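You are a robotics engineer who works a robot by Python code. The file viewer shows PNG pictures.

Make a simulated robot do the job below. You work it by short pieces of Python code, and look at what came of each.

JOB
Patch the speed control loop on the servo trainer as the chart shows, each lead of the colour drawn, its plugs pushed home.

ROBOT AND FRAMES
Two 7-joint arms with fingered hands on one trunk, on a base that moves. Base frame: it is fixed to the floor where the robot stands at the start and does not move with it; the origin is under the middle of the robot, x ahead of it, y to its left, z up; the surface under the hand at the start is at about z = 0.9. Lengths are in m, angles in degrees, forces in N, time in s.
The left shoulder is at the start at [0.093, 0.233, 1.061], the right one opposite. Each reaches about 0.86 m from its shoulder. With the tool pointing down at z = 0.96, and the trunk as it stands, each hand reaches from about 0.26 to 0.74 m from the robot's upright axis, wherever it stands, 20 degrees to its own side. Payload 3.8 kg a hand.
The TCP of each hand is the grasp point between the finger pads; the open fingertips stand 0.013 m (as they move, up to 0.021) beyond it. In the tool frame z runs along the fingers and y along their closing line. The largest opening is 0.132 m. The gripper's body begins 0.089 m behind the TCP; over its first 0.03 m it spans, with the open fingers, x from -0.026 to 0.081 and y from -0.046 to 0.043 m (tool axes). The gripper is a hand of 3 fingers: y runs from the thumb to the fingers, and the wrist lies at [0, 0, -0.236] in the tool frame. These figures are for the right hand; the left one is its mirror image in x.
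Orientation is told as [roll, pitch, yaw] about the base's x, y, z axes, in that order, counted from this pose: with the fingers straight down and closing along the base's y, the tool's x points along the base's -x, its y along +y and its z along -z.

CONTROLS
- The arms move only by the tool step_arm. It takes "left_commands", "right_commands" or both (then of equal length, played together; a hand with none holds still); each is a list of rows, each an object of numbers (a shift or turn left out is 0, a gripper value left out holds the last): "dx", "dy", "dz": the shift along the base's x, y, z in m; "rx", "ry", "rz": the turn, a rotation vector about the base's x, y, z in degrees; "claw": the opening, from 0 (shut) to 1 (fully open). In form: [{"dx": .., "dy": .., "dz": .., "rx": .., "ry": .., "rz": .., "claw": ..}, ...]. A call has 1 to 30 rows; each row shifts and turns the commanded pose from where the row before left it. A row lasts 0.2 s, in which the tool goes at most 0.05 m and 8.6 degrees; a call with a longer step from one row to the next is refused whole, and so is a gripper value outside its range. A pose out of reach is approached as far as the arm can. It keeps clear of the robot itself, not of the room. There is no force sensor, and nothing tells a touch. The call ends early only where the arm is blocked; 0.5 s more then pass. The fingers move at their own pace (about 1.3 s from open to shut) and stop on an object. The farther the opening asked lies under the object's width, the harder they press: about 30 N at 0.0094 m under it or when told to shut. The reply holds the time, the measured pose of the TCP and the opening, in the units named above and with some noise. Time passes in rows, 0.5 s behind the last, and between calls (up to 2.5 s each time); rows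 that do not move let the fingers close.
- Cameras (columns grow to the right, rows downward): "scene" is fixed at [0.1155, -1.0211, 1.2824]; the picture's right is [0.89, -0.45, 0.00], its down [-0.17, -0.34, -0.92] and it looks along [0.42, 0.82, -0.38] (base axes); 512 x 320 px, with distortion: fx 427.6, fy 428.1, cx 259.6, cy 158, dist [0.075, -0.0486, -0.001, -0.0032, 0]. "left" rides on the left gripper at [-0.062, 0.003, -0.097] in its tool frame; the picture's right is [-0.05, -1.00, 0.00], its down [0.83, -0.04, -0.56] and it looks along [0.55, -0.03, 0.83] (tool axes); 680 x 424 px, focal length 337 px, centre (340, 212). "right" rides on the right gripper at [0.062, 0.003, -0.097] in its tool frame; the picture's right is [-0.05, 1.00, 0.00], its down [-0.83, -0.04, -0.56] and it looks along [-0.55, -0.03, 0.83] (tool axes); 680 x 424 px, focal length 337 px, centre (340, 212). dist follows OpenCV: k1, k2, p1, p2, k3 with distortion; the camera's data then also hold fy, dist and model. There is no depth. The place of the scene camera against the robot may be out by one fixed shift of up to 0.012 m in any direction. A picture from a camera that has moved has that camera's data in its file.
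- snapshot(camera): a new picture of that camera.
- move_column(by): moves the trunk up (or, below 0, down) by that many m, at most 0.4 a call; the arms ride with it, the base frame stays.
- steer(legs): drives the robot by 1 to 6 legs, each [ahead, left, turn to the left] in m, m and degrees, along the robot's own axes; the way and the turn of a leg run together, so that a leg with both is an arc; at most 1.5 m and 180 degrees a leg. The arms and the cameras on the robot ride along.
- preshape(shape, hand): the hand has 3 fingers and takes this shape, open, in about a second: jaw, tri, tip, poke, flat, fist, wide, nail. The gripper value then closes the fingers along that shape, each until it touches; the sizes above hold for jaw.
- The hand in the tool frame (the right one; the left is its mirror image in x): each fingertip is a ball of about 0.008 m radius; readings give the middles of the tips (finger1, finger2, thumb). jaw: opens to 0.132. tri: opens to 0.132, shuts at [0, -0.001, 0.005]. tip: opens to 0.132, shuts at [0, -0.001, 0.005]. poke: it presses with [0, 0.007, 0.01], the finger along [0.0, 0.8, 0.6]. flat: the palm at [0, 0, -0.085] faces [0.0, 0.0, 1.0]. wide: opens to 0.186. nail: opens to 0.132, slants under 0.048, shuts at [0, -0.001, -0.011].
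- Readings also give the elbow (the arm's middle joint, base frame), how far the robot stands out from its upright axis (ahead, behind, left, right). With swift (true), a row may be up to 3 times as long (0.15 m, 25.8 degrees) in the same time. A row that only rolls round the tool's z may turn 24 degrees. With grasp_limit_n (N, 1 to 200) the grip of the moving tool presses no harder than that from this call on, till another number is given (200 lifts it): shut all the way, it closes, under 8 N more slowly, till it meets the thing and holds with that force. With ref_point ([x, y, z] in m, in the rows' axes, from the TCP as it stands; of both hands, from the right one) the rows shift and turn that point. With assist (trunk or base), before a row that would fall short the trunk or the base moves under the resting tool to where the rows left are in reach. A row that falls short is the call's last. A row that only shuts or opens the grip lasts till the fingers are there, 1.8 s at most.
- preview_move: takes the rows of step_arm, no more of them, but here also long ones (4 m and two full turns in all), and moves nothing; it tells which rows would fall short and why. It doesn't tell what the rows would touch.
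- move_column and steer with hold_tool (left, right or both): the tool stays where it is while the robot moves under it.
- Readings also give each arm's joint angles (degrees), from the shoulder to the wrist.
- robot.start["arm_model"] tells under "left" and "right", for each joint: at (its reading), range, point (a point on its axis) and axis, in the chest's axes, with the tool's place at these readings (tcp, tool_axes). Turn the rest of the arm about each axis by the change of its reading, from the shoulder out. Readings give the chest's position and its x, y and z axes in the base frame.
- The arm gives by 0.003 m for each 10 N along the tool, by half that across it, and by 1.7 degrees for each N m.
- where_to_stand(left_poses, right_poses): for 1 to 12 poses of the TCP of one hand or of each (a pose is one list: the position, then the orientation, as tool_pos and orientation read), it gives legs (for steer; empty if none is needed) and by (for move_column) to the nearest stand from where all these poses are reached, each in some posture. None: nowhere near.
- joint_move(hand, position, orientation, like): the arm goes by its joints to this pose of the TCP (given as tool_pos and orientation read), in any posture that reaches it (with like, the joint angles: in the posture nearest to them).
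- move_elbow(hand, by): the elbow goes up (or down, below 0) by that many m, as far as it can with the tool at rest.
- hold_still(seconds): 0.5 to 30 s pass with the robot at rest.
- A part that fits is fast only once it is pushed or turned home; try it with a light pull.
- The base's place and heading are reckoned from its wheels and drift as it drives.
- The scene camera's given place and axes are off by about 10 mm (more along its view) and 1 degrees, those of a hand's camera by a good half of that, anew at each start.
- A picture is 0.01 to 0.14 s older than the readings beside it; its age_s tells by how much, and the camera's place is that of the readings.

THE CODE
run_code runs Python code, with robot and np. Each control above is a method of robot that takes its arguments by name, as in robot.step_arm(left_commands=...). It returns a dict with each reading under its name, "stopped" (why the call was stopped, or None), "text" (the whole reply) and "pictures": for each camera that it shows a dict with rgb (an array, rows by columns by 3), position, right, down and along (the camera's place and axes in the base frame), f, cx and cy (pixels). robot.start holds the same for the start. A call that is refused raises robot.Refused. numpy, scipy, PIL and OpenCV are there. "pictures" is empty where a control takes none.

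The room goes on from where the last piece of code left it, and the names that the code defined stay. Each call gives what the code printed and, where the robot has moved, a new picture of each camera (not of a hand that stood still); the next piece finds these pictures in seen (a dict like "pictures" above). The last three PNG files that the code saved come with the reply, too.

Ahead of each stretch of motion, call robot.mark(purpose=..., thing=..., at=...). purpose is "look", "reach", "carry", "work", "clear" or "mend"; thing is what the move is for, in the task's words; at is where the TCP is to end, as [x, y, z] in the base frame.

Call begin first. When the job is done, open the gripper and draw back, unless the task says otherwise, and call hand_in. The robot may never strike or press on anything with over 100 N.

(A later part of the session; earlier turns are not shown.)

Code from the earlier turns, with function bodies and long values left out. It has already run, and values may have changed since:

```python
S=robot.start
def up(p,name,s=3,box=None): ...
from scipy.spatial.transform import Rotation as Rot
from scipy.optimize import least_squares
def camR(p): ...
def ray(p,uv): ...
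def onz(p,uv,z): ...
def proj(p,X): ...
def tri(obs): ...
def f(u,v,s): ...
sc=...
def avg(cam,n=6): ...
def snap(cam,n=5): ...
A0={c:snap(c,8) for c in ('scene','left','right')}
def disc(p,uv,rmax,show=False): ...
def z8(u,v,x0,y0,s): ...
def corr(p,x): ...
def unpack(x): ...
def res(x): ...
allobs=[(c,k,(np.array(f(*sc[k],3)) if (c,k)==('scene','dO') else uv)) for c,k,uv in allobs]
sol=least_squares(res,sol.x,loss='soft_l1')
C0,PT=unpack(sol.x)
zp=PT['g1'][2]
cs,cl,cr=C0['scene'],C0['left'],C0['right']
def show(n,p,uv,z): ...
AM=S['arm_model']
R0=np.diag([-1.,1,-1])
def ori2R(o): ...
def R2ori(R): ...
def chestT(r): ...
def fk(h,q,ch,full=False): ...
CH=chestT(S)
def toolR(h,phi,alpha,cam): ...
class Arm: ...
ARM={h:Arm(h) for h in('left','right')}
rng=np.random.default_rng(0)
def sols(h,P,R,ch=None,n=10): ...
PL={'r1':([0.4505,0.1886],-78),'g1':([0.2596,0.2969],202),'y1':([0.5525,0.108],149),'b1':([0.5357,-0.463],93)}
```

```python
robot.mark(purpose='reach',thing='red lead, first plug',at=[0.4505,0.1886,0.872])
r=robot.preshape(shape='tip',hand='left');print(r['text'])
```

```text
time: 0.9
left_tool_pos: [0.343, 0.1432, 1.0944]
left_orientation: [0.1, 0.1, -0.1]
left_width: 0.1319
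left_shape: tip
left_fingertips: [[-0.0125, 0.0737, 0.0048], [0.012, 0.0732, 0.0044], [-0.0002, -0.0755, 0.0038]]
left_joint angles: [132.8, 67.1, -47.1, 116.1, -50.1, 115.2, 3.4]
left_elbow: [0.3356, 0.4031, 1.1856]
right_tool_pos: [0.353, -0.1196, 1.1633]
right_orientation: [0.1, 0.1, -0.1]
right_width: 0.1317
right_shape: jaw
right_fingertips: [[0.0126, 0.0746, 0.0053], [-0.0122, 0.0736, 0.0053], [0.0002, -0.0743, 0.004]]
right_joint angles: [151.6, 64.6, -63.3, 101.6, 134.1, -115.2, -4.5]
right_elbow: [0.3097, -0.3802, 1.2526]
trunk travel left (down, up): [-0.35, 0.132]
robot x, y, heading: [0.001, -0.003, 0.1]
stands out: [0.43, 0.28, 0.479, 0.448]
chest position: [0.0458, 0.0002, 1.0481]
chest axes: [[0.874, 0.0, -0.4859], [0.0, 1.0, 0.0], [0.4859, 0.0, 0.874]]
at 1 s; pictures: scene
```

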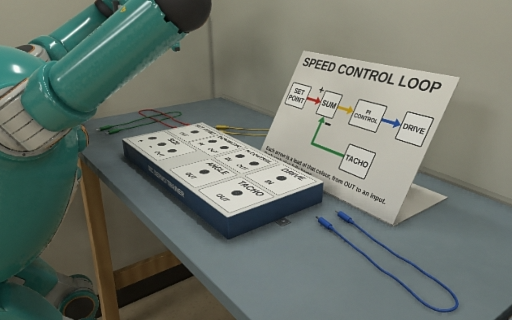

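```python
from scipy.spatial.transform import Slerp
ST=r
LOG=[]
def pose(h,s=None):
    s=s or ST;return np.array(s[h+'_tool_pos']),ori2R(s[h+'_orientation'])
CLAW={'left':1.0,'right':1.0}
def path(h,wps,v=0.035,w=7.0,start=None,ease=True,n=None,smooth=True):
    """wps: (pos,R,claw or None). A rounded path with soft start and stop; returns rows"""
    p0,Rs=start or pose(h)
    P=[p0]+[np.array(x[0],float) for x in wps];Rr=[Rs]+[x[1] for x in wps];C=[CLAW[h]]
    for x in wps: C.append(C[-1] if len(x)<3 or x[2] is None else x[2])
    L=[0]
    for i in range(1,len(P)):
        L.append(L[-1]+max(np.linalg.norm(P[i]-P[i-1])/v,np.degrees(Rot.from_matrix(Rr[i]@Rr[i-1].T).magnitude())/w,1e-3))
    L=np.array(L);T=L[-1]
    N=n or int(np.ceil(T+(2 if ease and T>2 else 0)))
    N=max(N,1);sp=np.ones(N)
    if ease and N>=5: sp[0]=sp[-1]=0.35;sp[1]=sp[-2]=0.75
    s=np.r_[0,np.cumsum(sp)]/sp.sum()*T;s[-1]=T
    sl=Slerp(L,Rot.from_matrix(np.array(Rr)))
    pp=np.array([np.interp(s,L,np.array(P)[:,k]) for k in range(3)]).T;rr_=sl(np.clip(s,0,T));cc=np.interp(s,L,C)
    if smooth and len(wps)>1 and N>3:
        q=pp.copy();q[1:-1]=0.25*pp[:-2]+0.5*pp[1:-1]+0.25*pp[2:];pp=q
    rows=[]
    for i in range(N):
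        d=pp[i+1]-pp[i];rv=(rr_[i+1]*rr_[i].inv()).as_rotvec(degrees=True)
        row=dict(dx=d[0],dy=d[1],dz=d[2],rx=rv[0],ry=rv[1],rz=rv[2])
        if abs(C[-1]-C[0])>1e-9 or len(set(C))>1: row['claw']=cc[i+1]
        rows.append({k:float(x) for k,x in row.items()})
    return rows
def brief(r,hs=('left','right')):
    print('t',r['time'],'stopped',r['stopped'],'chest',r['chest position'],'base',r['robot x, y, heading'])
    for h in hs: print(h,r[h+'_tool_pos'],r[h+'_orientation'],'w',r[h+'_width'],'tips',r[h+'_fingertips'],'q',r[h+'_joint angles'],'elbow',r[h+'_elbow'])
def run(left=None,right=None,**kw):
    global ST
    if left and right:
        n=max(len(left),len(right));left=left+[{}]*(n-len(left));right=right+[{}]*(n-len(right))
    n=len(left or right)
    for i in range(0,n,30):
        a={}
        if left:a['left_commands']=left[i:i+30]
        if right:a['right_commands']=right[i:i+30]
        ST=robot.step_arm(**a,**kw)
        if ST['stopped']: print(ST['text']);break
    for h,rows in(('left',left),('right',right)):
        for x in rows or []:
            if 'claw' in x: CLAW[h]=x['claw']
    brief(ST,[h for h,x in(('left',left),('right',right)) if x]);return ST
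def prev(left=None,right=None):
    a={}
    if left:a['left_commands']=left
    if right:a['right_commands']=right
    r=robot.preview_move(**a);print(len(left or right),'rows:',r['text']);return r
def look(*cams,n=4):
    d={c:snap(c,n) for c in cams};d['st']=ST;LOG.append(d);return d
LOG.append(dict(A0,st=S))
Rr1=toolR('left',-78,20,-1)
rows=path('left',[([0.455,0.19,0.975],Rr1,0.28)])
prev(left=rows)
```

```text
17 rows: every row is in reach
left fingertips at the last pose, as now bent (base frame): [[0.381, 0.184, 0.966], [0.386, 0.162, 0.974], [0.529, 0.205, 0.971]]
at 1 s; pictures: scene
```

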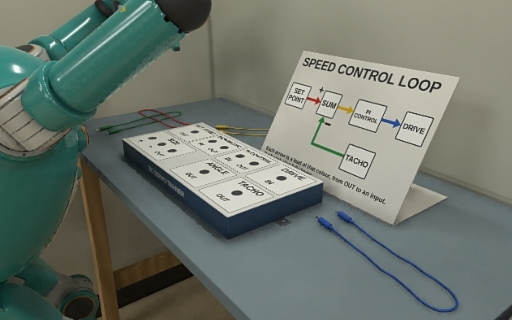

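```python
run(left=rows)
V1=look('left','right','scene');up(V1['left'],'a.png',2.3);up(V1['right'],'b.png',2.3)
```

```text
time: 4.8
left_tool_pos: [0.4225, 0.1624, 1.0073]
left_orientation: [-3.7, 14.6, 72.2]
left_width: 0.0275
left_shape: tip
left_fingertips: [[-0.0118, 0.0148, 0.0019], [0.0118, 0.0142, 0.001], [0.0004, -0.0101, -0.0033]]
left_joint angles: [128.1, 84.3, -68.8, 116.5, -57.3, 88.0, 48.0]
left_elbow: [0.2811, 0.4789, 1.1616]
right_tool_pos: [0.3521, -0.1228, 1.1639]
right_orientation: [0.2, 0.1, -0.1]
right_width: 0.1317
right_shape: jaw
right_fingertips: [[0.0126, 0.0746, 0.0053], [-0.0122, 0.0736, 0.0053], [0.0002, -0.0743, 0.004]]
right_joint angles: [151.7, 64.6, -63.3, 101.5, 134.1, -115.3, -4.4]
right_elbow: [0.3085, -0.379, 1.2499]
left joints allow a turn about the tool's z of: [230.0, -130.0]
trunk travel left (down, up): [-0.349, 0.132]
robot x, y, heading: [0.001, -0.0031, 0.1]
stands out: [0.486, 0.28, 0.539, 0.451]
chest position: [0.0456, -0.0029, 1.0467]
chest axes: [[0.8736, 0.0008, -0.4867], [0.0005, 1.0, 0.0025], [0.4867, -0.0025, 0.8736]]
stopped in row 14 (left hand): the arm was blocked; the commanded pose is now the measured one
t 4.8 stopped stopped in row 14 (left hand): the arm was blocked; the commanded pose is now the measured one chest [0.0456, -0.0029, 1.0467] base [0.001, -0.0031, 0.1]
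left [0.4225, 0.1624, 1.0073] [-3.7, 14.6, 72.2] w 0.0275 tips [[-0.0118, 0.0148, 0.0019], [0.0118, 0.0142, 0.001], [0.0004, -0.0101, -0.0033]] q [128.1, 84.3, -68.8, 116.5, -57.3, 88.0, 48.0] elbow [0.2811, 0.4789, 1.1616]
at 5 s; pictures: scene, right, left, a.png, b.png
```

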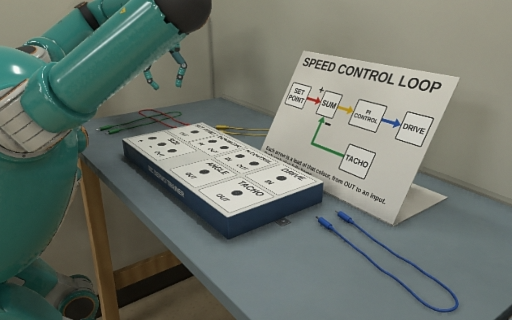

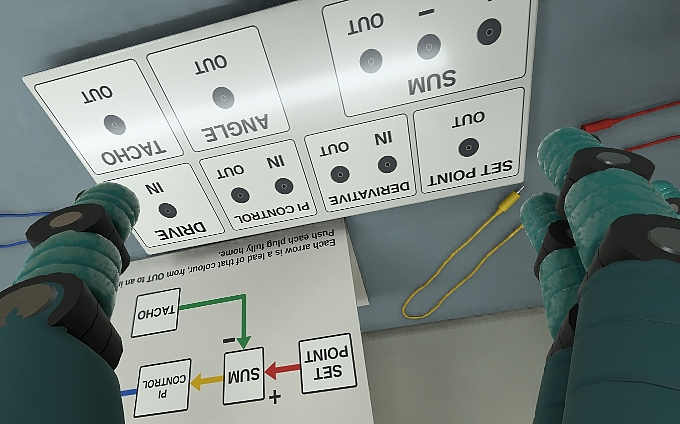

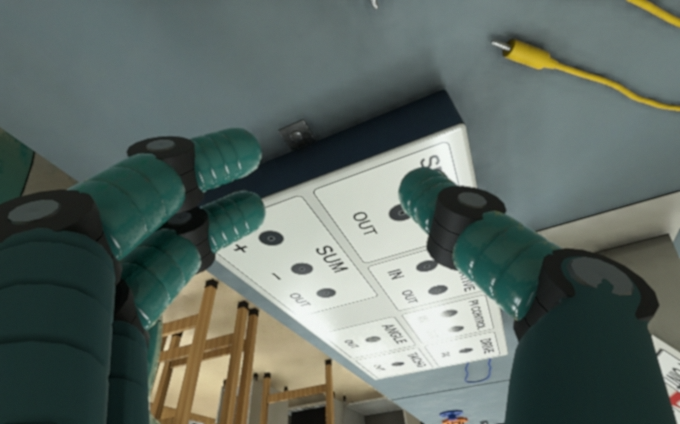

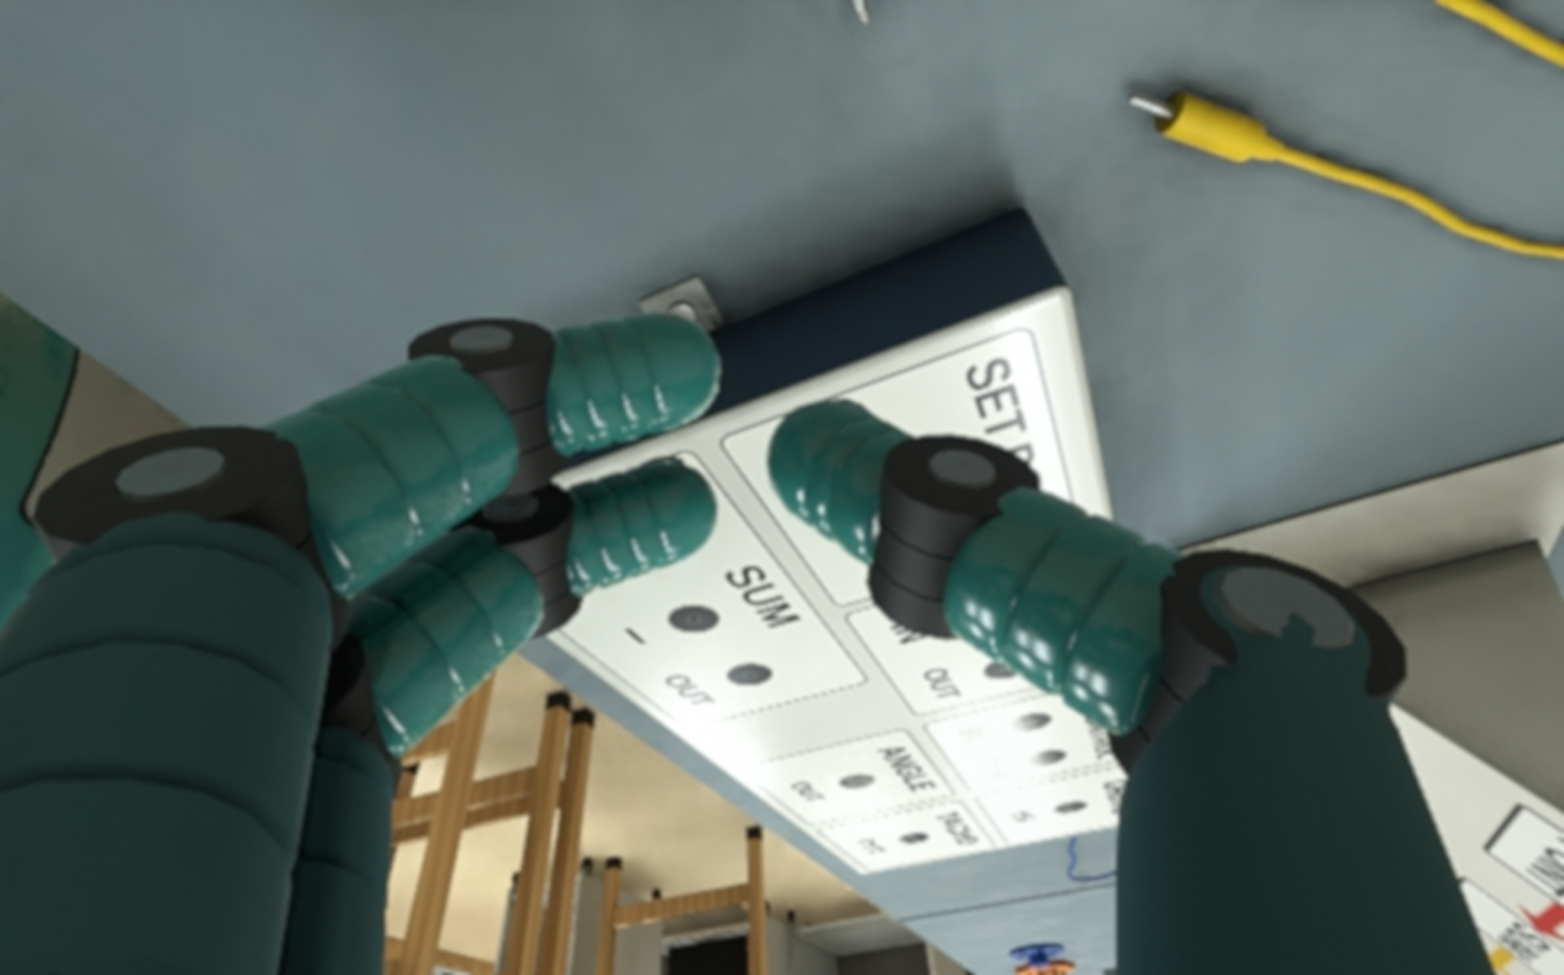

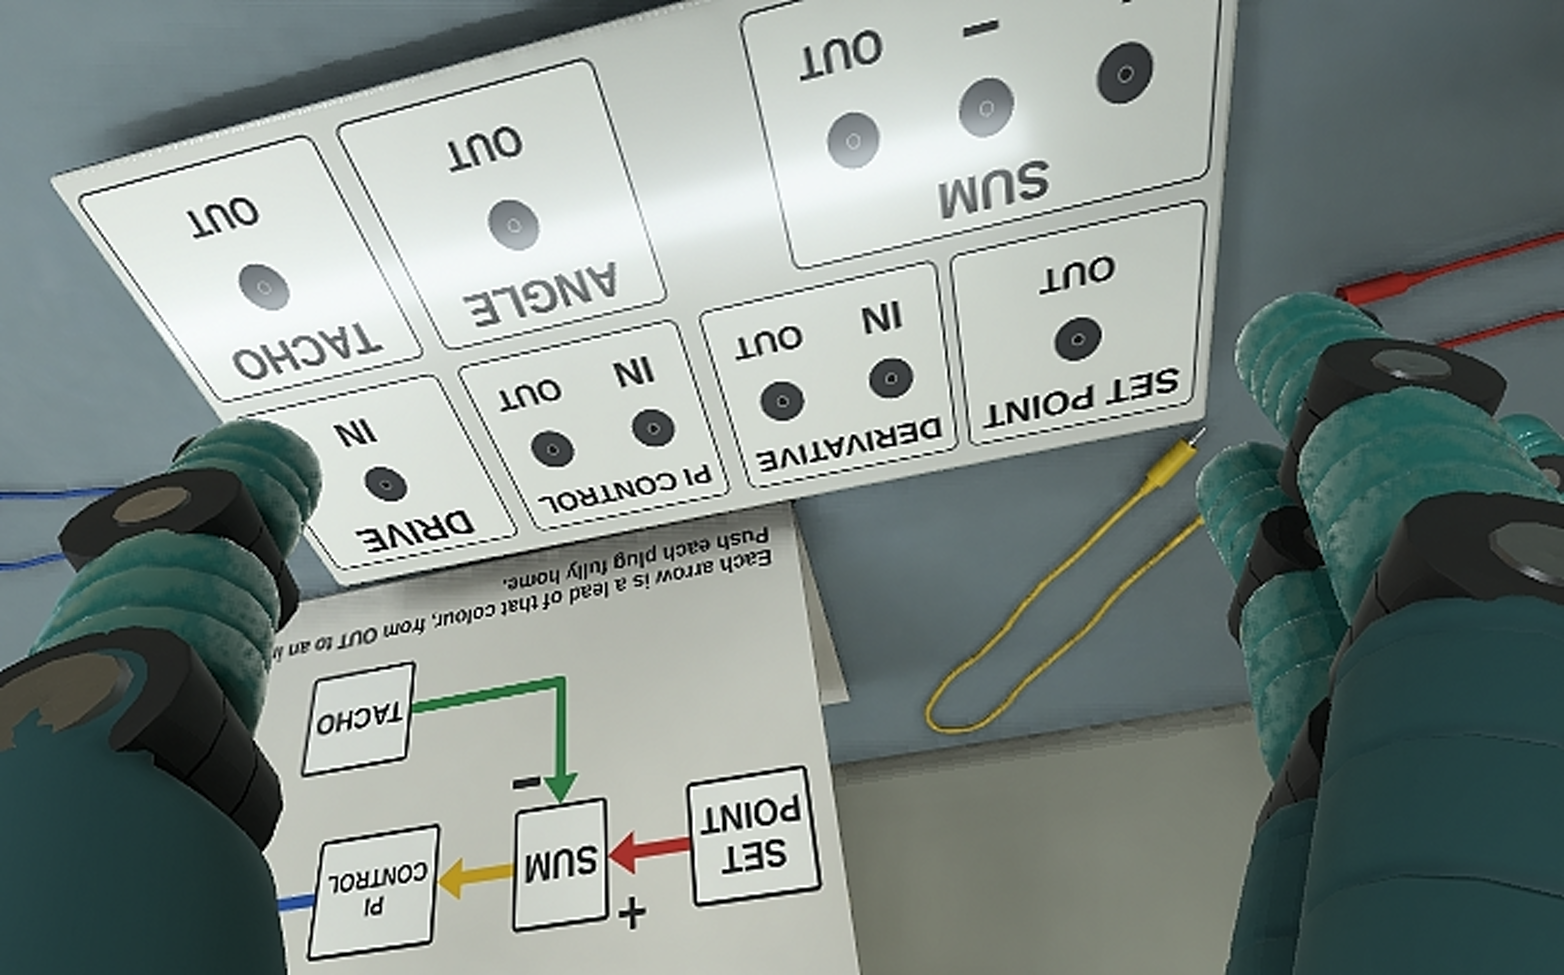

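```python
for uv in [(632,545),(600,690),(562,825)]:
    print('floor line',onz(cl,f(*uv,2.3),0.0),onz(cl,f(*uv,2.3),0.08))
for uv in [(0,130),(50,215),(110,310)]: print('table left',onz(cl,f(*uv,2.3),0.862))
for uv in [(270,362),(450,328),(655,293),(800,345),(1270,520),(1530,618)]: print('table edge',onz(cs,f(*uv,3),0.862))
print(ray(cs,f(637,280,3)),ray(cs,f(628,60,3)))
V=look('left','scene',n=2)
up(V['scene'],'a.png',5,(0,0,300,190));up(V['left'],'b.png',2.3)
r=robot.preview_move(left_commands=[{'dx':0.0}]);print(r['text'])
```

```text
floor line [-0.5448  0.3784  0.    ] [-0.4813  0.3626  0.08  ]
floor line [-0.962   0.4727  0.    ] [-0.8705  0.4506  0.08  ]
floor line [-1.4839  0.6117  0.    ] [-1.3574  0.5802  0.08  ]
table left [0.334  0.4434 0.862 ]
table left [0.3018 0.4392 0.862 ]
table left [0.2611 0.4321 0.862 ]
table edge [0.2317 0.409  0.862 ]
table edge [0.4346 0.4575 0.862 ]
table edge [0.7113 0.5046 0.862 ]
table edge [0.7716 0.2151 0.862 ]
table edge [ 0.8798 -0.3754  0.862 ]
table edge [ 0.9126 -0.5691  0.862 ]
[ 0.342   0.9086 -0.2399] [ 0.3519  0.9323 -0.0835]
every row is in reach
left fingertips at the last pose, as now bent (base frame): [[0.398, 0.183, 0.995], [0.391, 0.161, 1.001], [0.456, 0.154, 1.004]]
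at 5 s; pictures: scene, a.png, b.png
```

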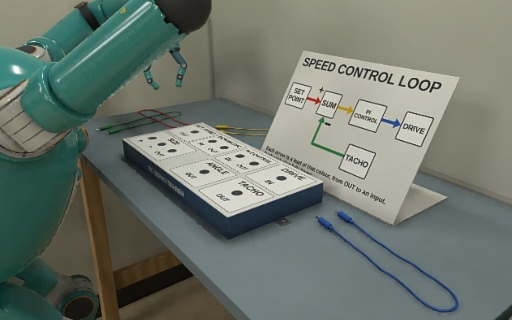

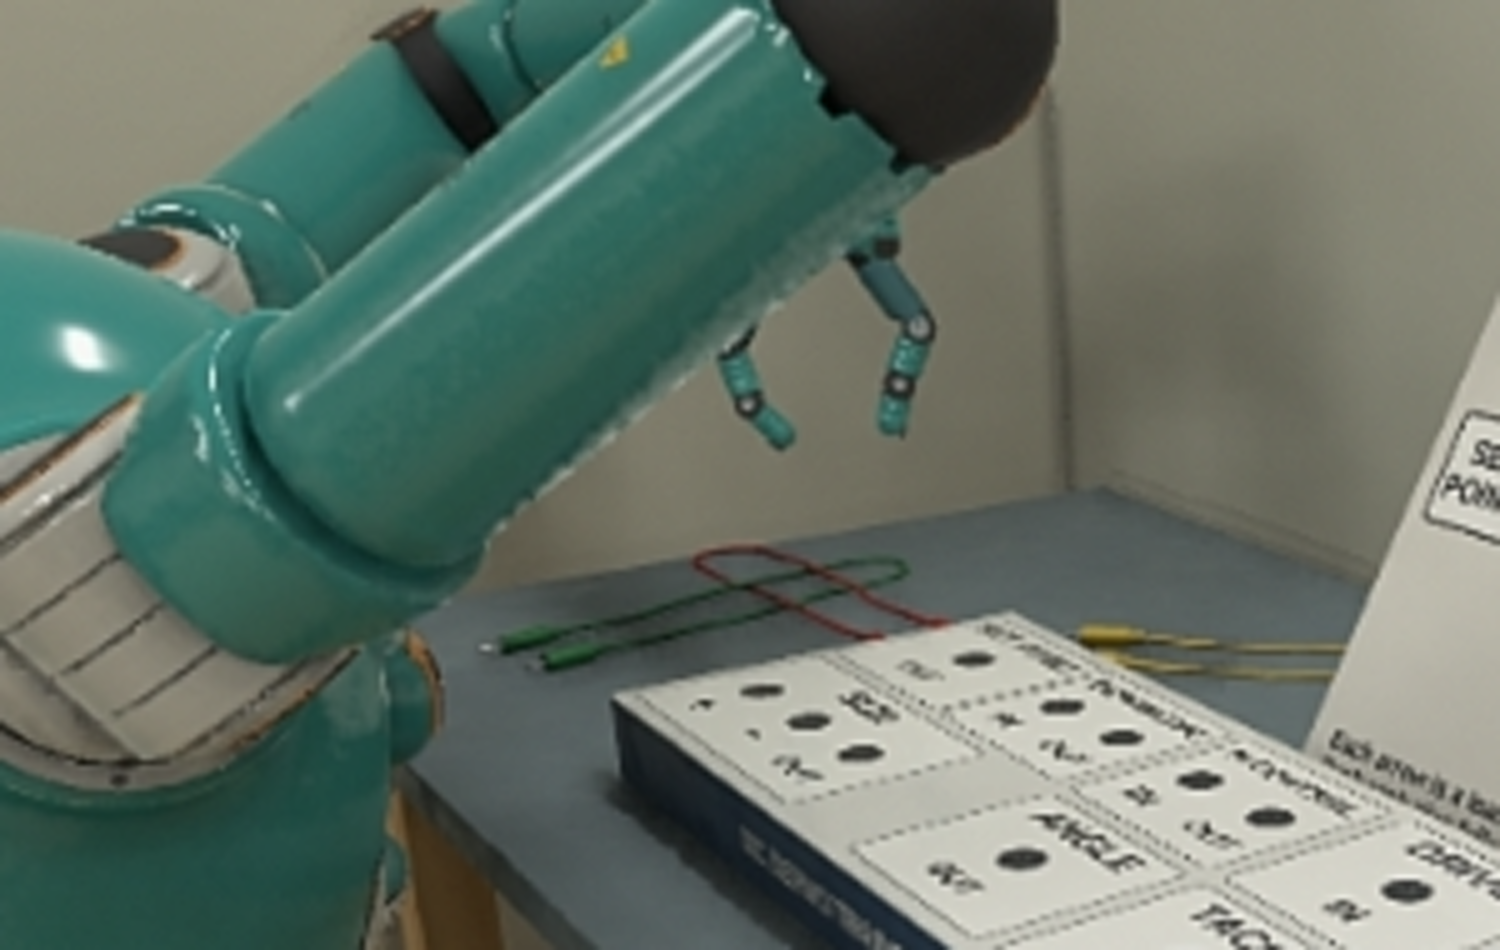

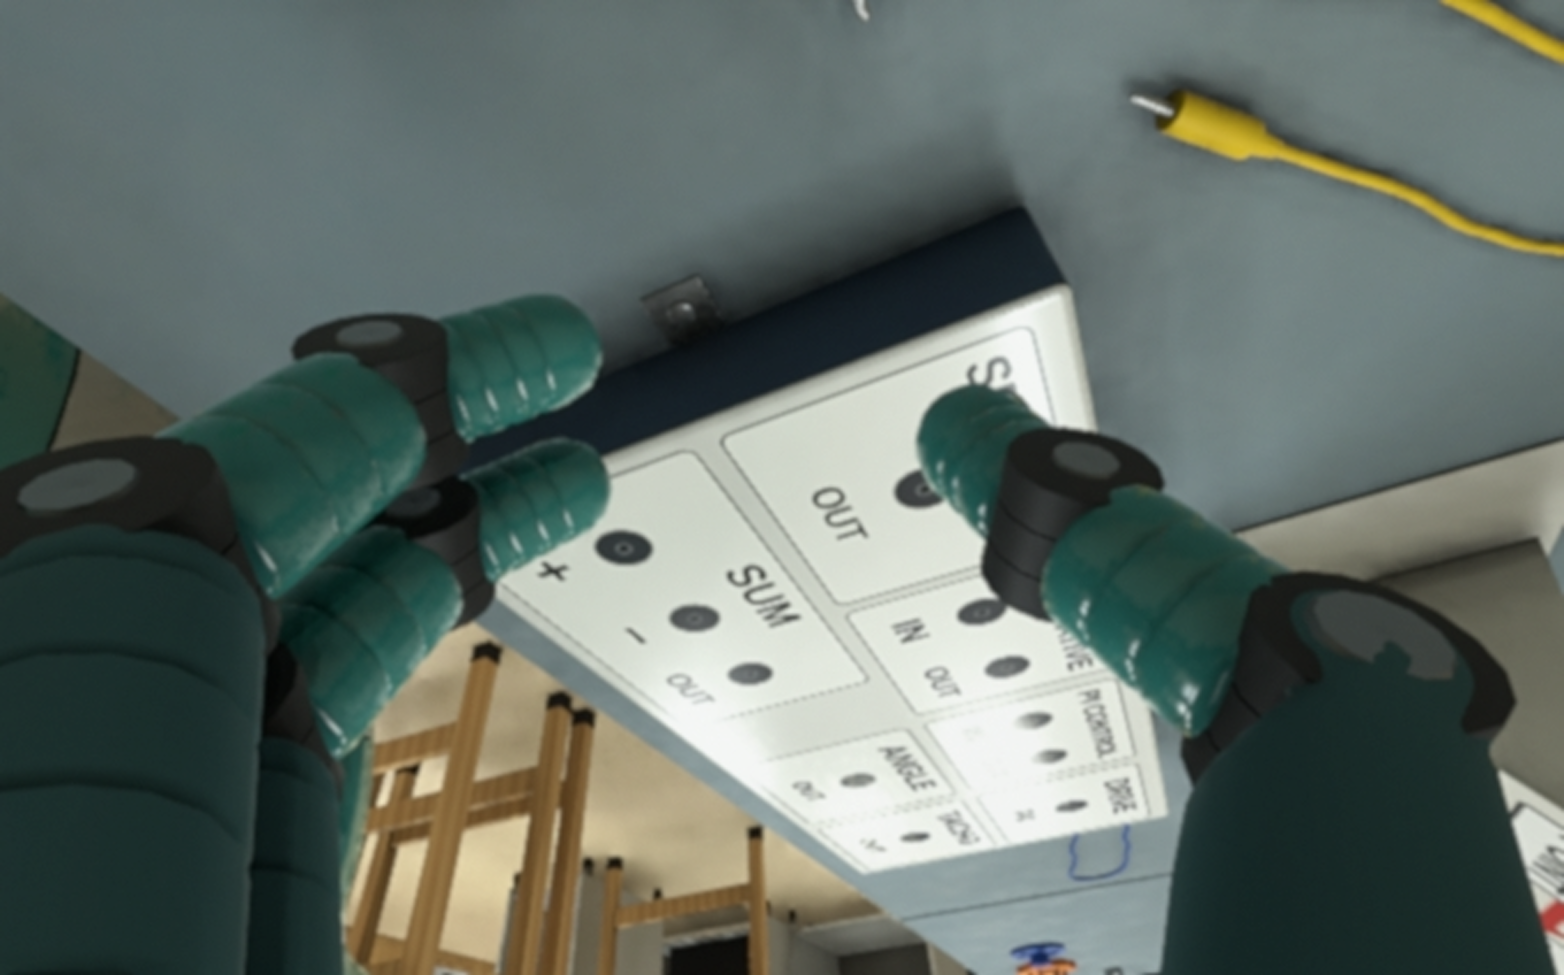

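```python
print(r.keys())
# how does the arm pick its elbow? replay with least joint motion
A=ARM['left'];q=A.at.copy();P,R=pose('left',S)
for i,x in enumerate(rows[:14]):
    P=P+[x['dx'],x['dy'],x['dz']];R=Rot.from_rotvec([x['rx'],x['ry'],x['rz']],degrees=True).as_matrix()@R
    q,e,m,pts=A.ik(P,R,q,CH,it=8,null=0)
    if i>8: print(i+1,P,q.round(1),pts[3])
PSI=np.arctan2(*(PT['set']-PT['drv'])[[1,0]])-np.pi/2;print(np.degrees(PSI))
RT=Rot.from_euler('z',PSI).as_matrix()
def T(X): return np.array(X)@RT
for n in PT: print(n,T(PT[n]))
def graspR(h,beta,off=1.8,rr=14.5):
    """tool pose in the plug frame (x to the pin, z up): rear finger A and thumb at table level, front finger B beta higher round the plug"""
    b=np.radians(beta);o=np.arcsin(off/rr)
    sg=-1 if h=='left' else 1          # side of the plug that the fingers are on
    Aa=np.array([0,sg*rr*np.cos(o),off]);B=np.array([0,sg*rr*np.cos(o+b),rr*np.sin(o+b)]);B[0]=np.sqrt(576-((B-Aa)**2).sum())
    Tt=np.array([0,-sg*rr*np.cos(o),off]);Tt[0]=(B[0]**2+((B-Tt)[1:]**2).sum()-((Aa-Tt)[1:]**2).sum())/(2*B[0])
    x=(B-Aa)/24*(1 if h=='left' else -1);M=(Aa+B)/2;y=(M-Tt)/np.linalg.norm(M-Tt);z=np.cross(x,y)
    return np.array([x,y,z]).T,(M+Tt)/2/1000,Aa,B,Tt
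for b in(20,30,35,40,45):
    R,c,Aa,B,Tt=graspR('left',b);print(b,'z',R[:,2],'theta',np.degrees(np.arcsin(R[0,2])).round(1),'yaw',np.degrees(np.arcsin(R[0,1])).round(1),c,Aa,B,Tt)
```

```text
dict_keys(['stopped', 'text', 'every row is in reach', 'left fingertips at the last pose, as now bent (base frame)', 'pictures'])
10 [0.4101 0.1712 1.023 ] [121.6  81.8 -56.3 115.7 -57.1  96.8  40.3] [0.2907 0.4731 1.1482]
11 [0.4174 0.1743 1.0152] [120.5  83.2 -57.1 115.8 -57.9  94.4  44.8] [0.2851 0.4787 1.1452]
12 [0.4248 0.1774 1.0073] [119.3  84.6 -58.  115.9 -58.8  91.9  49.4] [0.2796 0.4839 1.1424]
13 [0.4322 0.1805 0.9995] [118.2  85.8 -58.9 116.1 -59.7  89.5  54.2] [0.2743 0.4886 1.1399]
14 [0.4395 0.1835 0.9916] [117.1  87.  -59.8 116.3 -60.7  86.9  59. ] [0.2693 0.4928 1.1376]
10.037672600338924
sum+ [ 0.3372 -0.0355  0.9099]
sum- [ 0.3372 -0.0905  0.9099]
sumO [ 0.3372 -0.1454  0.9099]
set [ 0.4482 -0.0561  0.9099]
dI [ 0.4483 -0.1464  0.9099]
dO [ 0.4484 -0.2016  0.9099]
piI [ 0.4484 -0.2693  0.9099]
piO [ 0.4483 -0.3243  0.9099]
drv [ 0.4482 -0.4196  0.9099]
ang [ 0.3372 -0.2967  0.9099]
tac [ 0.3373 -0.4196  0.9099]
cFL [0.2748 0.0061 0.9099]
cBL [0.5066 0.0064 0.9099]
cFR [ 0.2753 -0.4797  0.9099]
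cBR [ 0.508  -0.4808  0.9099]
g1 [0.3074 0.2471 0.8669]
g2 [0.3162 0.201  0.8669]
y1 [0.5629 0.0101 0.8669]
20 z [ 0.2049 -0.0744 -0.976 ] theta 11.8 yaw 2.6 [0.0111 0.0004 0.003 ] [  0.     -14.3878   1.8   ] [ 23.4657 -12.9045   6.6124] [10.4542 14.3878  1.8   ]
30 z [ 0.3012 -0.0949 -0.9488] theta 17.5 yaw 4.8 [0.0102 0.0007 0.0035] [  0.     -14.3878   1.8   ] [ 22.7961 -11.5602   8.7528] [ 9.0644 14.3878  1.8   ]
35 z [ 0.3467 -0.0988 -0.9327] theta 20.3 yaw 6.2 [0.0097 0.0009 0.0038] [  0.     -14.3878   1.8   ] [ 22.3596 -10.7534   9.727 ] [ 8.203  14.3878  1.8   ]
40 z [ 0.3901 -0.0979 -0.9156] theta 23.0 yaw 7.8 [0.0091 0.0011 0.004 ] [  0.     -14.3878   1.8   ] [21.8546 -9.8647 10.6272] [ 7.2225 14.3878  1.8   ]
45 z [ 0.4306 -0.0915 -0.8979] theta 25.5 yaw 9.7 [0.0084 0.0014 0.0042] [  0.     -14.3878   1.8   ] [21.28   -8.9009 11.4465] [ 6.1142 14.3878  1.8   ]
at 5 s; pictures: none, as the robot has not moved
```

```python
print('chest cam',tri([(cs,f(262,400,3)),(cl,f(1050,608,2.3))]))
def Rz(a): return Rot.from_euler('z',a,degrees=True).as_matrix()
DOWN=np.array([[0,0,1.],[0,1,0],[-1,0,0]])   # plug frame: x down, its z along +X
def pickpose(h,xy,phi,beta=35,zax=0.8675,sA=0.0315):
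    """xy: middle of the plug body; finger A stands sA behind the front face"""
    R,c,*_=graspR(h,beta);Rp=Rz(phi);return np.r_[xy,zax]+Rp@(c+[0.0155-sA,0,0]),Rp@R
def inspose(h,xy,phi,beta=35,z=0.91,sA=0.0315):
    R,c,*_=graspR(h,beta);Rp=Rz(phi+180)@DOWN;return np.r_[xy,z]+Rp@(c+[-sA,0,0]),Rp@R
CHl=(CH[0],CH[1]-[0.001,-0.003,0])
def chest_at(u,v,hd): Rb=Rz(hd);return Rb@CHl[0],Rb@CHl[1]+[u,v,0]
def segd(p,a,b):
    t=np.clip((p-a)@(b-a)/((b-a)@(b-a)),0,1);return np.linalg.norm(p-a-t*(b-a))
def clear(pts,ch):
    """clearances (wall, table, trunk) in the table's frame"""
    e,w,s=pts[3],pts[5],pts[1];c={}
    samp=[e,(e+w)/2,w,(e+s)/2]
    c['wall']=min(0.475-p[1]-0.06 for p in samp)
    c['table']=min(np.hypot(max(0.195-p[0],0),max(p[2]-0.862,0))-0.06 for p in samp)
    loc=[(p-ch[1])@ch[0] for p in samp[:3]]
    c['trunk']=min(segd(p,np.array([0.01,np.clip(p[1],-0.06,0.06),0.0]),np.array([0.01,np.clip(p[1],-0.06,0.06),-0.25]))-0.19 for p in loc)
    return c
def best(h,P,R,ch,seeds):
    A=ARM[h];b=(-99,None,None)
    for q0 in seeds:
        q,e,m,pts=A.ik(P,R,q0,ch,it=35)
        if e>0.001: continue
        c=clear(pts,ch);sc_=min(m,min(c.values())*500)
        if sc_>b[0]: b=(sc_,q,pts[3])
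    return b
SEED={'left':[[130,67,-47,110,-50,100,j] for j in(-100,60)]+[[90,70,-60,80,-50,60,j] for j in(-100,90)]+[[120,100,-100,110,-50,60,60]],
      'right':[[130,67,-60,100,130,-100,j] for j in(-100,60)]+[[90,70,-60,80,130,-60,j] for j in(-100,90)]}
PLT={'g1':([0.3074,0.2471],192),'g2':([0.316,0.201],192),'r1':([0.477,0.107],-88),'y1':([0.563,0.010],139),'y2':([0.593,0.048],145),'b1':([0.446,-0.55],83),'b2':([0.492,-0.556],85)}
import time;t0=time.time()
for st in[(0,-0.16,-10),(0,-0.16,0),(0.02,-0.12,0),(-0.05,-0.16,0),(0,-0.1,-10),(0,-0.2,-10),(0,-0.16,-25)]:
    ch=chest_at(*st);o={}
    for n,(xy,phi) in PLT.items():
        h='right' if n[0]=='b' else 'left';o[n]=round(best(h,*pickpose(h,xy,phi),ch,SEED[h])[0])
    print(st,o)
print(time.time()-t0)
```

```text
chest cam (array([0.1867, 0.0164, 0.9498]), [array([-1. , -0.5]), array([ 0.6, -2.3])])
(0, -0.16, -10) {'g1': 16, 'g2': 14, 'r1': 32, 'y1': 15, 'y2': 23, 'b1': 25, 'b2': 19}
(0, -0.16, 0) {'g1': 16, 'g2': 18, 'r1': 32, 'y1': 15, 'y2': 14, 'b1': 21, 'b2': 20}
(0.02, -0.12, 0) {'g1': -5, 'g2': 0, 'r1': 14, 'y1': 15, 'y2': 14, 'b1': 12, 'b2': 12}
(-0.05, -0.16, 0) {'g1': 16, 'g2': 18, 'r1': 39, 'y1': 13, 'y2': 15, 'b1': 22, 'b2': 17}
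(0, -0.1, -10) {'g1': 8, 'g2': 3, 'r1': 10, 'y1': 15, 'y2': 23, 'b1': 17, 'b2': 10}
(0, -0.2, -10) {'g1': 14, 'g2': 17, 'r1': 34, 'y1': 15, 'y2': 24, 'b1': 30, 'b2': 25}
(0, -0.16, -25) {'g1': -99, 'g2': -99, 'r1': 11, 'y1': 14, 'y2': 14, 'b1': 21, 'b2': 13}
4.99686074256897
at 5 s; pictures: none, as the robot has not moved
```

```python
def clear(pts,ch):
    e,w,s=pts[3],pts[5],pts[1];c={}
    samp=[e,(e+w)/2,w,(e+s)/2]
    c['wall']=min(0.475-p[1]-0.06 for p in samp)
    c['table']=min(np.hypot(max(0.195-p[0],0),max(p[2]-0.862,0))-0.06 for p in samp)
    loc=[(p-ch[1])@ch[0] for p in samp[:3]]
    c['trunk']=min(segd(p,np.array([0.02,np.clip(p[1],-0.03,0.03),0.0]),np.array([0.0,np.clip(p[1],-0.03,0.03),-0.2]))-0.20 for p in loc)
    return c
SK={n:T(PT[n])[:2] for n in('sum+','sum-','sumO','set','piI','piO','drv','tac')}
for st in[(0,-0.19,-10),(-0.06,-0.19,0),(-0.10,-0.19,0)]:
    ch=chest_at(*st);print(st)
    o={}
    for n,(xy,phi) in PLT.items():
        h='right' if n[0]=='b' else 'left';o[n]=round(best(h,*pickpose(h,xy,phi),ch,SEED[h])[0])
    print(o)
    for n in SK:
        print(' ',n,'L',{a:round(best('left',*inspose('left',SK[n],a),ch,SEED['left'][1::2])[0]) for a in(-135,-110,-90,-70,-50,-30,0)}, 'R',{a:round(best('right',*inspose('right',SK[n],a),ch,SEED['right'])[0]) for a in(0,30,50,70,90,120)} if n in('piO','drv','tac') else '')
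```

```text
(0, -0.19, -10)
{'g1': 15, 'g2': 16, 'r1': 34, 'y1': 15, 'y2': 24, 'b1': 29, 'b2': 24}
  sum+ L {-135: 3, -110: 12, -90: 2, -70: -99, -50: -99, -30: -99, 0: -99} R 
  sum- L {-135: 1, -110: 6, -90: -99, -70: -99, -50: -99, -30: -99, 0: -99} R 
  sumO L {-135: 4, -110: 0, -90: -99, -70: -99, -50: -99, -30: -99, 0: -99} R 
  set L {-135: 4, -110: 5, -90: 9, -70: 4, -50: -99, -30: -99, 0: -99} R 
  piI L {-135: 9, -110: 13, -90: 12, -70: -30, -50: -99, -30: -22, 0: -9} R 
  piO L {-135: 9, -110: 16, -90: 16, -70: 4, -50: -30, -30: -7, 0: 4} R {0: -99, 30: -99, 50: 0, 70: 15, 90: 27, 120: 19}
  drv L {-135: 8, -110: 17, -90: 26, -70: 4, -50: 2, -30: 6, 0: 14} R {0: -99, 30: -99, 50: 6, 70: 25, 90: 24, 120: 15}
  tac L {-135: 14, -110: 21, -90: 9, -70: -27, -50: -37, -30: -36, 0: -8} R {0: -99, 30: -99, 50: -99, 70: 8, 90: 19, 120: 17}
(-0.06, -0.19, 0)
{'g1': 15, 'g2': 16, 'r1': 37, 'y1': 13, 'y2': -99, 'b1': 26, 'b2': 20}
  sum+ L {-135: 6, -110: 2, -90: 9, -70: 2, -50: -99, -30: -99, 0: -99} R 
  sum- L {-135: 7, -110: 4, -90: 2, -70: -99, -50: -99, -30: -99, 0: -99} R 
  sumO L {-135: 9, -110: 8, -90: 8, -70: -99, -50: -99, -30: -99, 0: -99} R 
  set L {-135: 8, -110: 5, -90: 4, -70: 20, -50: 5, -30: -99, 0: -99} R 
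  piI L {-135: 13, -110: 10, -90: 20, -70: 19, -50: 1, -30: 4, 0: 16} R 
  piO L {-135: 11, -110: 10, -90: 32, -70: 22, -50: 0, -30: 9, 0: 18} R {0: -99, 30: -99, 50: 5, 70: 20, 90: 23, 120: 21}
  drv L {-135: -99, -110: 8, -90: 46, -70: 23, -50: 1, -30: 16, 0: 16} R {0: -99, 30: 0, 50: 16, 70: 25, 90: 22, 120: 13}
  tac L {-135: 8, -110: 19, -90: 27, -70: 2, -50: -10, -30: -14, 0: -1} R {0: -99, 30: -99, 50: -99, 70: 12, 90: 20, 120: 14}
(-0.1, -0.19, 0)
{'g1': 15, 'g2': 16, 'r1': 34, 'y1': -99, 'y2': -99, 'b1': 23, 'b2': 16}
  sum+ L {-135: 7, -110: 3, -90: 3, -70: 8, -50: -99, -30: -99, 0: -99} R 
  sum- L {-135: 8, -110: 5, -90: 19, -70: 4, -50: -99, -30: -99, 0: -99} R 
  sumO L {-135: 8, -110: 8, -90: 14, -70: 2, -50: -99, -30: -99, 0: -24} R 
  set L {-135: 5, -110: 6, -90: 5, -70: 28, -50: 12, -30: 2, 0: 4} R 
  piI L {-135: 2, -110: 8, -90: 16, -70: 28, -50: 7, -30: 2, 0: 19} R 
  piO L {-135: -99, -110: 7, -90: 21, -70: 28, -50: 2, -30: 7, 0: 21} R {0: 3, 30: 3, 50: 12, 70: 28, 90: 24, 120: 18}
  drv L {-135: -99, -110: 15, -90: 36, -70: 24, -50: 2, -30: 14, 0: 17} R {0: -11, 30: 7, 50: 21, 70: 25, 90: 25, 120: 8}
  tac L {-135: 11, -110: 15, -90: 34, -70: 12, -50: 3, -30: 2, 0: 9} R {0: -99, 30: -99, 50: 4, 70: 19, 90: 21, 120: 17}
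at 5 s; pictures: none, as the robot has not moved
```

```python
def best(h,P,R,ch,seeds,it=40):
    A=ARM[h];b=(-99,None,None)
    for q0 in seeds:
        q,e,m,pts=A.ik(P,R,q0,ch,it=it,null=0.25)
        if e>0.001: continue
        c=clear(pts,ch);sc_=min(m,min(c.values())*500+5)
        if sc_>b[0]: b=(sc_,q,pts[3])
    return b
SI=[[90,80,-50,120,-60,50,-100],[110,90,-70,120,-60,50,-60],[60,80,-30,120,-80,60,-120]]
t0=time.time()
for st in[(0,-0.22,-10),(0,-0.28,-10),(-0.03,-0.22,0),(-0.03,-0.28,0),(-0.03,-0.22,10),(-0.03,-0.28,10),(-0.03,-0.2,20),(-0.03,-0.28,20),(-0.06,-0.24,-10),(-0.06,-0.16,10)]:
    ch=chest_at(*st);o={}
    for n in('g1','r1','y1','y2','b2'):
        xy,phi=PLT[n];h='right' if n[0]=='b' else 'left';o[n]=round(best(h,*pickpose(h,xy,phi),ch,SEED[h])[0])
    print(st,o,{n:[round(best('left',*inspose('left',SK[n],a),ch,SI)[0]) for a in(-115,-100,-85)] for n in('sum+','sum-','sumO','tac')},[round(best('right',*inspose('right',SK['piO'],a),ch,SEED['right'])[0]) for a in (70,90)])
print(time.time()-t0)
```

```text
(0, -0.22, -10) {'g1': 13, 'r1': 33, 'y1': 18, 'y2': 19, 'b2': 25} {'sum+': [0, 12, 2], 'sum-': [-12, 6, -99], 'sumO': [5, 1, -99], 'tac': [21, 10, -23]} [13, 30]
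(0, -0.28, -10) {'g1': 12, 'r1': 30, 'y1': 17, 'y2': 18, 'b2': 29} {'sum+': [1, 14, 11], 'sum-': [0, 12, 3], 'sumO': [-13, 6, -99], 'tac': [15, 3, -99]} [11, 28]
(-0.03, -0.22, 0) {'g1': 15, 'r1': 36, 'y1': 17, 'y2': 15, 'b2': 27} {'sum+': [0, 20, 11], 'sum-': [7, 16, 6], 'sumO': [8, 13, 1], 'tac': [22, 24, -1]} [12, 29]
(-0.03, -0.28, 0) {'g1': 16, 'r1': 32, 'y1': 18, 'y2': 15, 'b2': 30} {'sum+': [7, 19, 19], 'sum-': [0, 20, 12], 'sumO': [6, 17, 6], 'tac': [19, 17, 2]} [9, 26]
(-0.03, -0.22, 10) {'g1': 15, 'r1': 34, 'y1': 16, 'y2': -99, 'b2': 22} {'sum+': [6, 27, 17], 'sum-': [-1, 23, 12], 'sumO': [-2, 20, 8], 'tac': [13, 34, 13]} [9, 11]
(-0.03, -0.28, 10) {'g1': 14, 'r1': 30, 'y1': 16, 'y2': -99, 'b2': 34} {'sum+': [13, 25, 24], 'sum-': [6, 26, 17], 'sumO': [-1, 24, 12], 'tac': [10, 27, 16]} [3, 20]
(-0.03, -0.2, 20) {'g1': 18, 'r1': 32, 'y1': -99, 'y2': -99, 'b2': 15} {'sum+': [5, 26, 22], 'sum-': [-2, 18, 18], 'sumO': [-4, 12, 16], 'tac': [14, 39, 32]} [6, 16]
(-0.03, -0.28, 20) {'g1': 16, 'r1': 27, 'y1': -99, 'y2': -99, 'b2': 25} {'sum+': [15, 25, 29], 'sum-': [9, 25, 25], 'sumO': [1, 23, 20], 'tac': [6, 31, 25]} [2, 15]
(-0.06, -0.24, -10) {'g1': 22, 'r1': 35, 'y1': 17, 'y2': 17, 'b2': 23} {'sum+': [0, 16, 14], 'sum-': [3, 14, 8], 'sumO': [0, 14, 3], 'tac': [26, 18, 0]} [25, 24]
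(-0.06, -0.16, 10) {'g1': 17, 'r1': 35, 'y1': -99, 'y2': -99, 'b2': 12} {'sum+': [1, 25, 17], 'sum-': [-2, 18, 14], 'sumO': [-1, 18, 13], 'tac': [16, 44, 27]} [19, 5]
15.40385627746582
at 5 s; pictures: none, as the robot has not moved
```

```python
def sim(h,q,poses,ch,null=0.02,verbose=True,frame=None):
    """least-joint-motion replay through poses; reports margins"""
    A=ARM[h];q=np.array(q,float);P,R,_,_=A.fk(q,ch)
    for name,P1,R1 in poses:
        n=int(max(np.linalg.norm(P1-P)/0.02,np.degrees(Rot.from_matrix(R1@R.T).magnitude())/4))+1
        sl=Slerp([0,1],Rot.from_matrix([R,R1]));worst={'wall':9,'table':9,'trunk':9};em=0;mm=99
        for s in np.linspace(0,1,n+1)[1:]:
            Pi,Ri=P+(P1-P)*s,sl(s).as_matrix()
            if null: q,*_=A.ik(Pi,Ri,q,ch,it=12,null=null*5)
            q,e,m,pts=A.ik(Pi,Ri,q,ch,it=4,null=0);em=max(em,e);mm=min(mm,m)
            c=clear(pts,ch) if frame is None else clear(pts@frame,(frame.T@ch[0],ch[1]@frame))
            for k in c: worst[k]=min(worst[k],c[k])
        P,R=P1,R1
        if verbose: print('%-9s'%name,q.round(),'elbow',pts[3].round(2),'err %.3f'%em,'margin %d'%mm,{k:round(float(v),2) for k,v in worst.items()})
    return q
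def upz(p,dz): return p[0]+[0,0,dz],p[1]
def slerp(Ra,Rb,s): return Slerp([0,1],Rot.from_matrix([Ra,Rb]))(s).as_matrix()
def seq(h,items):
    out=[]
    for pl,sk,a,via in items:
        pk=pickpose(h,*PLT[pl]);ins=inspose(h,SK[sk],a)
        if via is not None: out.append(('via',pk[0]+[0,0,0.12],toolR(h,via,0,1)))
        out+=[(pl+' up',*upz(pk,0.08)),(pl,*pk),(pl+' up',*upz(pk,0.08))]
        if via is not None: out.append(('via',(pk[0]+ins[0])/2+[0,0,0.1],toolR(h,via,0,1)))
        out+=[(sk+' up',*upz(ins,0.05)),(sk,*ins),(sk+' up',*upz(ins,0.07))]
    return out
PLT['r2']=([0.52,0.112],-88)
ch=chest_at(-0.04,-0.26,0)
q=sim('left',ST['left_joint angles'],seq('left',[('y1','piI',-95,None),('y2','sumO',-100,None),('g2','sum-',-100,None),('g1','tac',-100,None),('r1','sum+',-95,0),('r2','set',-90,0)]),ch)
```

```text
y1 up     [ 136.   51. -103.   56.  -73.  107.  -94.] elbow [0.34 0.06 1.17] err 0.000 margin 5 {'wall': 0.2, 'table': 0.18, 'trunk': 0.25}
y1        [ 130.   50. -105.   61.  -73.   98.  -90.] elbow [0.35 0.07 1.14] err 0.000 margin 10 {'wall': 0.34, 'table': 0.17, 'trunk': 0.25}
y1 up     [ 137.   50. -106.   56.  -71.  106.  -94.] elbow [0.34 0.06 1.17] err 0.000 margin 9 {'wall': 0.35, 'table': 0.18, 'trunk': 0.25}
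piI up    [  99.   73.  -62.  113.  -40.   34. -136.] elbow [0.28 0.21 1.05] err 0.000 margin 11 {'wall': 0.2, 'table': 0.13, 'trunk': 0.26}
piI       [  91.   70.  -61.  112.  -43.   32. -140.] elbow [0.28 0.21 1.02] err 0.000 margin 31 {'wall': 0.21, 'table': 0.09, 'trunk': 0.26}
piI up    [  98.   73.  -57.  112.  -43.   37. -131.] elbow [0.28 0.21 1.05] err 0.000 margin 31 {'wall': 0.21, 'table': 0.11, 'trunk': 0.26}
y2 up     [ 132.   44. -102.   34.  -77.  110. -104.] elbow [0.36 0.03 1.14] err 0.000 margin 4 {'wall': 0.2, 'table': 0.14, 'trunk': 0.24}
y2        [ 126.   46. -104.   42.  -75.  102.  -98.] elbow [0.36 0.05 1.11] err 0.000 margin 7 {'wall': 0.36, 'table': 0.16, 'trunk': 0.24}
y2 up     [ 133.   44. -105.   34.  -74.  109. -104.] elbow [0.36 0.03 1.15] err 0.000 margin 5 {'wall': 0.37, 'table': 0.17, 'trunk': 0.24}
sumO up   [ 104.  105.  -78.  130.   -8.   43. -171.] elbow [0.14 0.28 1.13] err 0.000 margin 1 {'wall': 0.13, 'table': 0.14, 'trunk': 0.25}
sumO      [  70.  100.  -50.  129.  -14.   41. -172.] elbow [0.15 0.29 1.09] err 0.000 margin 0 {'wall': 0.13, 'table': 0.09, 'trunk': 0.25}
sumO up   [  72.  103.  -39.  128.  -12.   46. -161.] elbow [0.14 0.29 1.11] err 0.000 margin 2 {'wall': 0.13, 'table': 0.11, 'trunk': 0.25}
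g2 up     [ 21. 134.  -4.  98. -47.  94. -61.] elbow [0.12 0.22 1.24] err 0.000 margin 11 {'wall': 0.13, 'table': 0.17, 'trunk': 0.25}
g2        [  8. 130.   1. 101. -52.  83. -58.] elbow [0.14 0.23 1.21] err 0.000 margin 14 {'wall': 0.18, 'table': 0.17, 'trunk': 0.3}
g2 up     [ 21. 131.  -2.  98. -49.  96. -60.] elbow [0.12 0.23 1.23] err 0.000 margin 15 {'wall': 0.18, 'table': 0.19, 'trunk': 0.3}
sum- up   [ 170.  114. -147.  124.  -13.   54. -172.] elbow [0.1  0.29 1.12] err 0.005 margin 0 {'wall': 0.13, 'table': 0.15, 'trunk': 0.29}
sum-      [ 164.  116. -147.  128.  -19.   50. -172.] elbow [0.09 0.29 1.11] err 0.026 margin 0 {'wall': 0.12, 'table': 0.12, 'trunk': 0.27}
sum- up   [ 162.  113. -136.  124.  -11.   56. -171.] elbow [0.1  0.29 1.13] err 0.019 margin 0 {'wall': 0.12, 'table': 0.13, 'trunk': 0.28}
g1 up     [110. 111. -74.  98. -70. 115. -56.] elbow [0.1  0.28 1.14] err 0.000 margin 0 {'wall': 0.12, 'table': 0.17, 'trunk': 0.29}
g1        [102. 111. -80. 102. -72. 101. -56.] elbow [0.11 0.29 1.14] err 0.000 margin 3 {'wall': 0.13, 'table': 0.17, 'trunk': 0.33}
g1 up     [108. 111. -73.  98. -70. 115. -56.] elbow [0.1  0.28 1.14] err 0.000 margin 0 {'wall': 0.13, 'table': 0.19, 'trunk': 0.33}
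tac up    [108.  52. -67. 123. -92.  24. -80.] elbow [0.35 0.1  1.05] err 0.000 margin 2 {'wall': 0.13, 'table': 0.12, 'trunk': 0.12}
tac       [103.  50. -71. 123. -99.  21. -81.] elbow [0.35 0.1  1.01] err 0.000 margin 20 {'wall': 0.31, 'table': 0.09, 'trunk': 0.13}
tac up    [110.  52. -66. 123. -89.  25. -80.] elbow [0.35 0.1  1.06] err 0.000 margin 20 {'wall': 0.31, 'table': 0.1, 'trunk': 0.13}
via       [124.  89. -74.  91. -74. 104. -59.] elbow [0.22 0.24 1.15] err 0.000 margin 11 {'wall': 0.16, 'table': 0.14, 'trunk': 0.14}
r1 up     [126.  92. -91.  81. -53.  92.  26.] elbow [0.2  0.25 1.15] err 0.000 margin 11 {'wall': 0.17, 'table': 0.19, 'trunk': 0.32}
r1        [118.  92. -94.  85. -54.  81.  23.] elbow [0.21 0.25 1.13] err 0.000 margin 25 {'wall': 0.16, 'table': 0.17, 'trunk': 0.32}
r1 up     [125.  92. -90.  81. -53.  93.  26.] elbow [0.2  0.25 1.15] err 0.000 margin 22 {'wall': 0.16, 'table': 0.18, 'trunk': 0.32}
via       [135.  93. -81. 110. -66. 101. -41.] elbow [0.2  0.24 1.17] err 0.000 margin 14 {'wall': 0.17, 'table': 0.19, 'trunk': 0.29}
sum+ up   [ 149.  121. -127.  121.  -15.   61. -172.] elbow [0.06 0.3  1.11] err 0.000 margin 0 {'wall': 0.12, 'table': 0.14, 'trunk': 0.28}
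sum+      [ 165.  125. -147.  121.  -23.   59. -172.] elbow [0.05 0.3  1.08] err 0.009 margin 0 {'wall': 0.12, 'table': 0.1, 'trunk': 0.3}
sum+ up   [ 155.  123. -128.  121.  -16.   63. -167.] elbow [0.05 0.3  1.1 ] err 0.001 margin 0 {'wall': 0.12, 'table': 0.11, 'trunk': 0.3}
via       [134.  83. -91.  78. -72.  99. -66.] elbow [0.24 0.21 1.17] err 0.000 margin 9 {'wall': 0.12, 'table': 0.17, 'trunk': 0.3}
r2 up     [130.  84. -99.  67. -50.  93.  20.] elbow [0.24 0.22 1.15] err 0.000 margin 14 {'wall': 0.2, 'table': 0.19, 'trunk': 0.31}
r2        [121.  84. -99.  71. -51.  83.  17.] elbow [0.25 0.23 1.13] err 0.000 margin 24 {'wall': 0.19, 'table': 0.17, 'trunk': 0.31}
r2 up     [129.  84. -96.  67. -51.  94.  20.] elbow [0.24 0.22 1.15] err 0.000 margin 21 {'wall': 0.19, 'table': 0.18, 'trunk': 0.31}
via       [138.  82. -89.  93. -68.  99. -49.] elbow [0.25 0.2  1.18] err 0.000 margin 15 {'wall': 0.2, 'table': 0.19, 'trunk': 0.31}
set up    [  93.  102.  -69.  106.   -7.   55. -172.] elbow [0.15 0.28 1.11] err 0.000 margin 0 {'wall': 0.13, 'table': 0.14, 'trunk': 0.31}
set       [  65.   96.  -44.  105.  -14.   53. -172.] elbow [0.15 0.29 1.07] err 0.000 margin 0 {'wall': 0.13, 'table': 0.09, 'trunk': 0.33}
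set up    [  67.   99.  -34.  105.  -16.   57. -161.] elbow [0.15 0.29 1.08] err 0.000 margin 2 {'wall': 0.13, 'table': 0.11, 'trunk': 0.33}
at 5 s; pictures: none, as the robot has not moved
```

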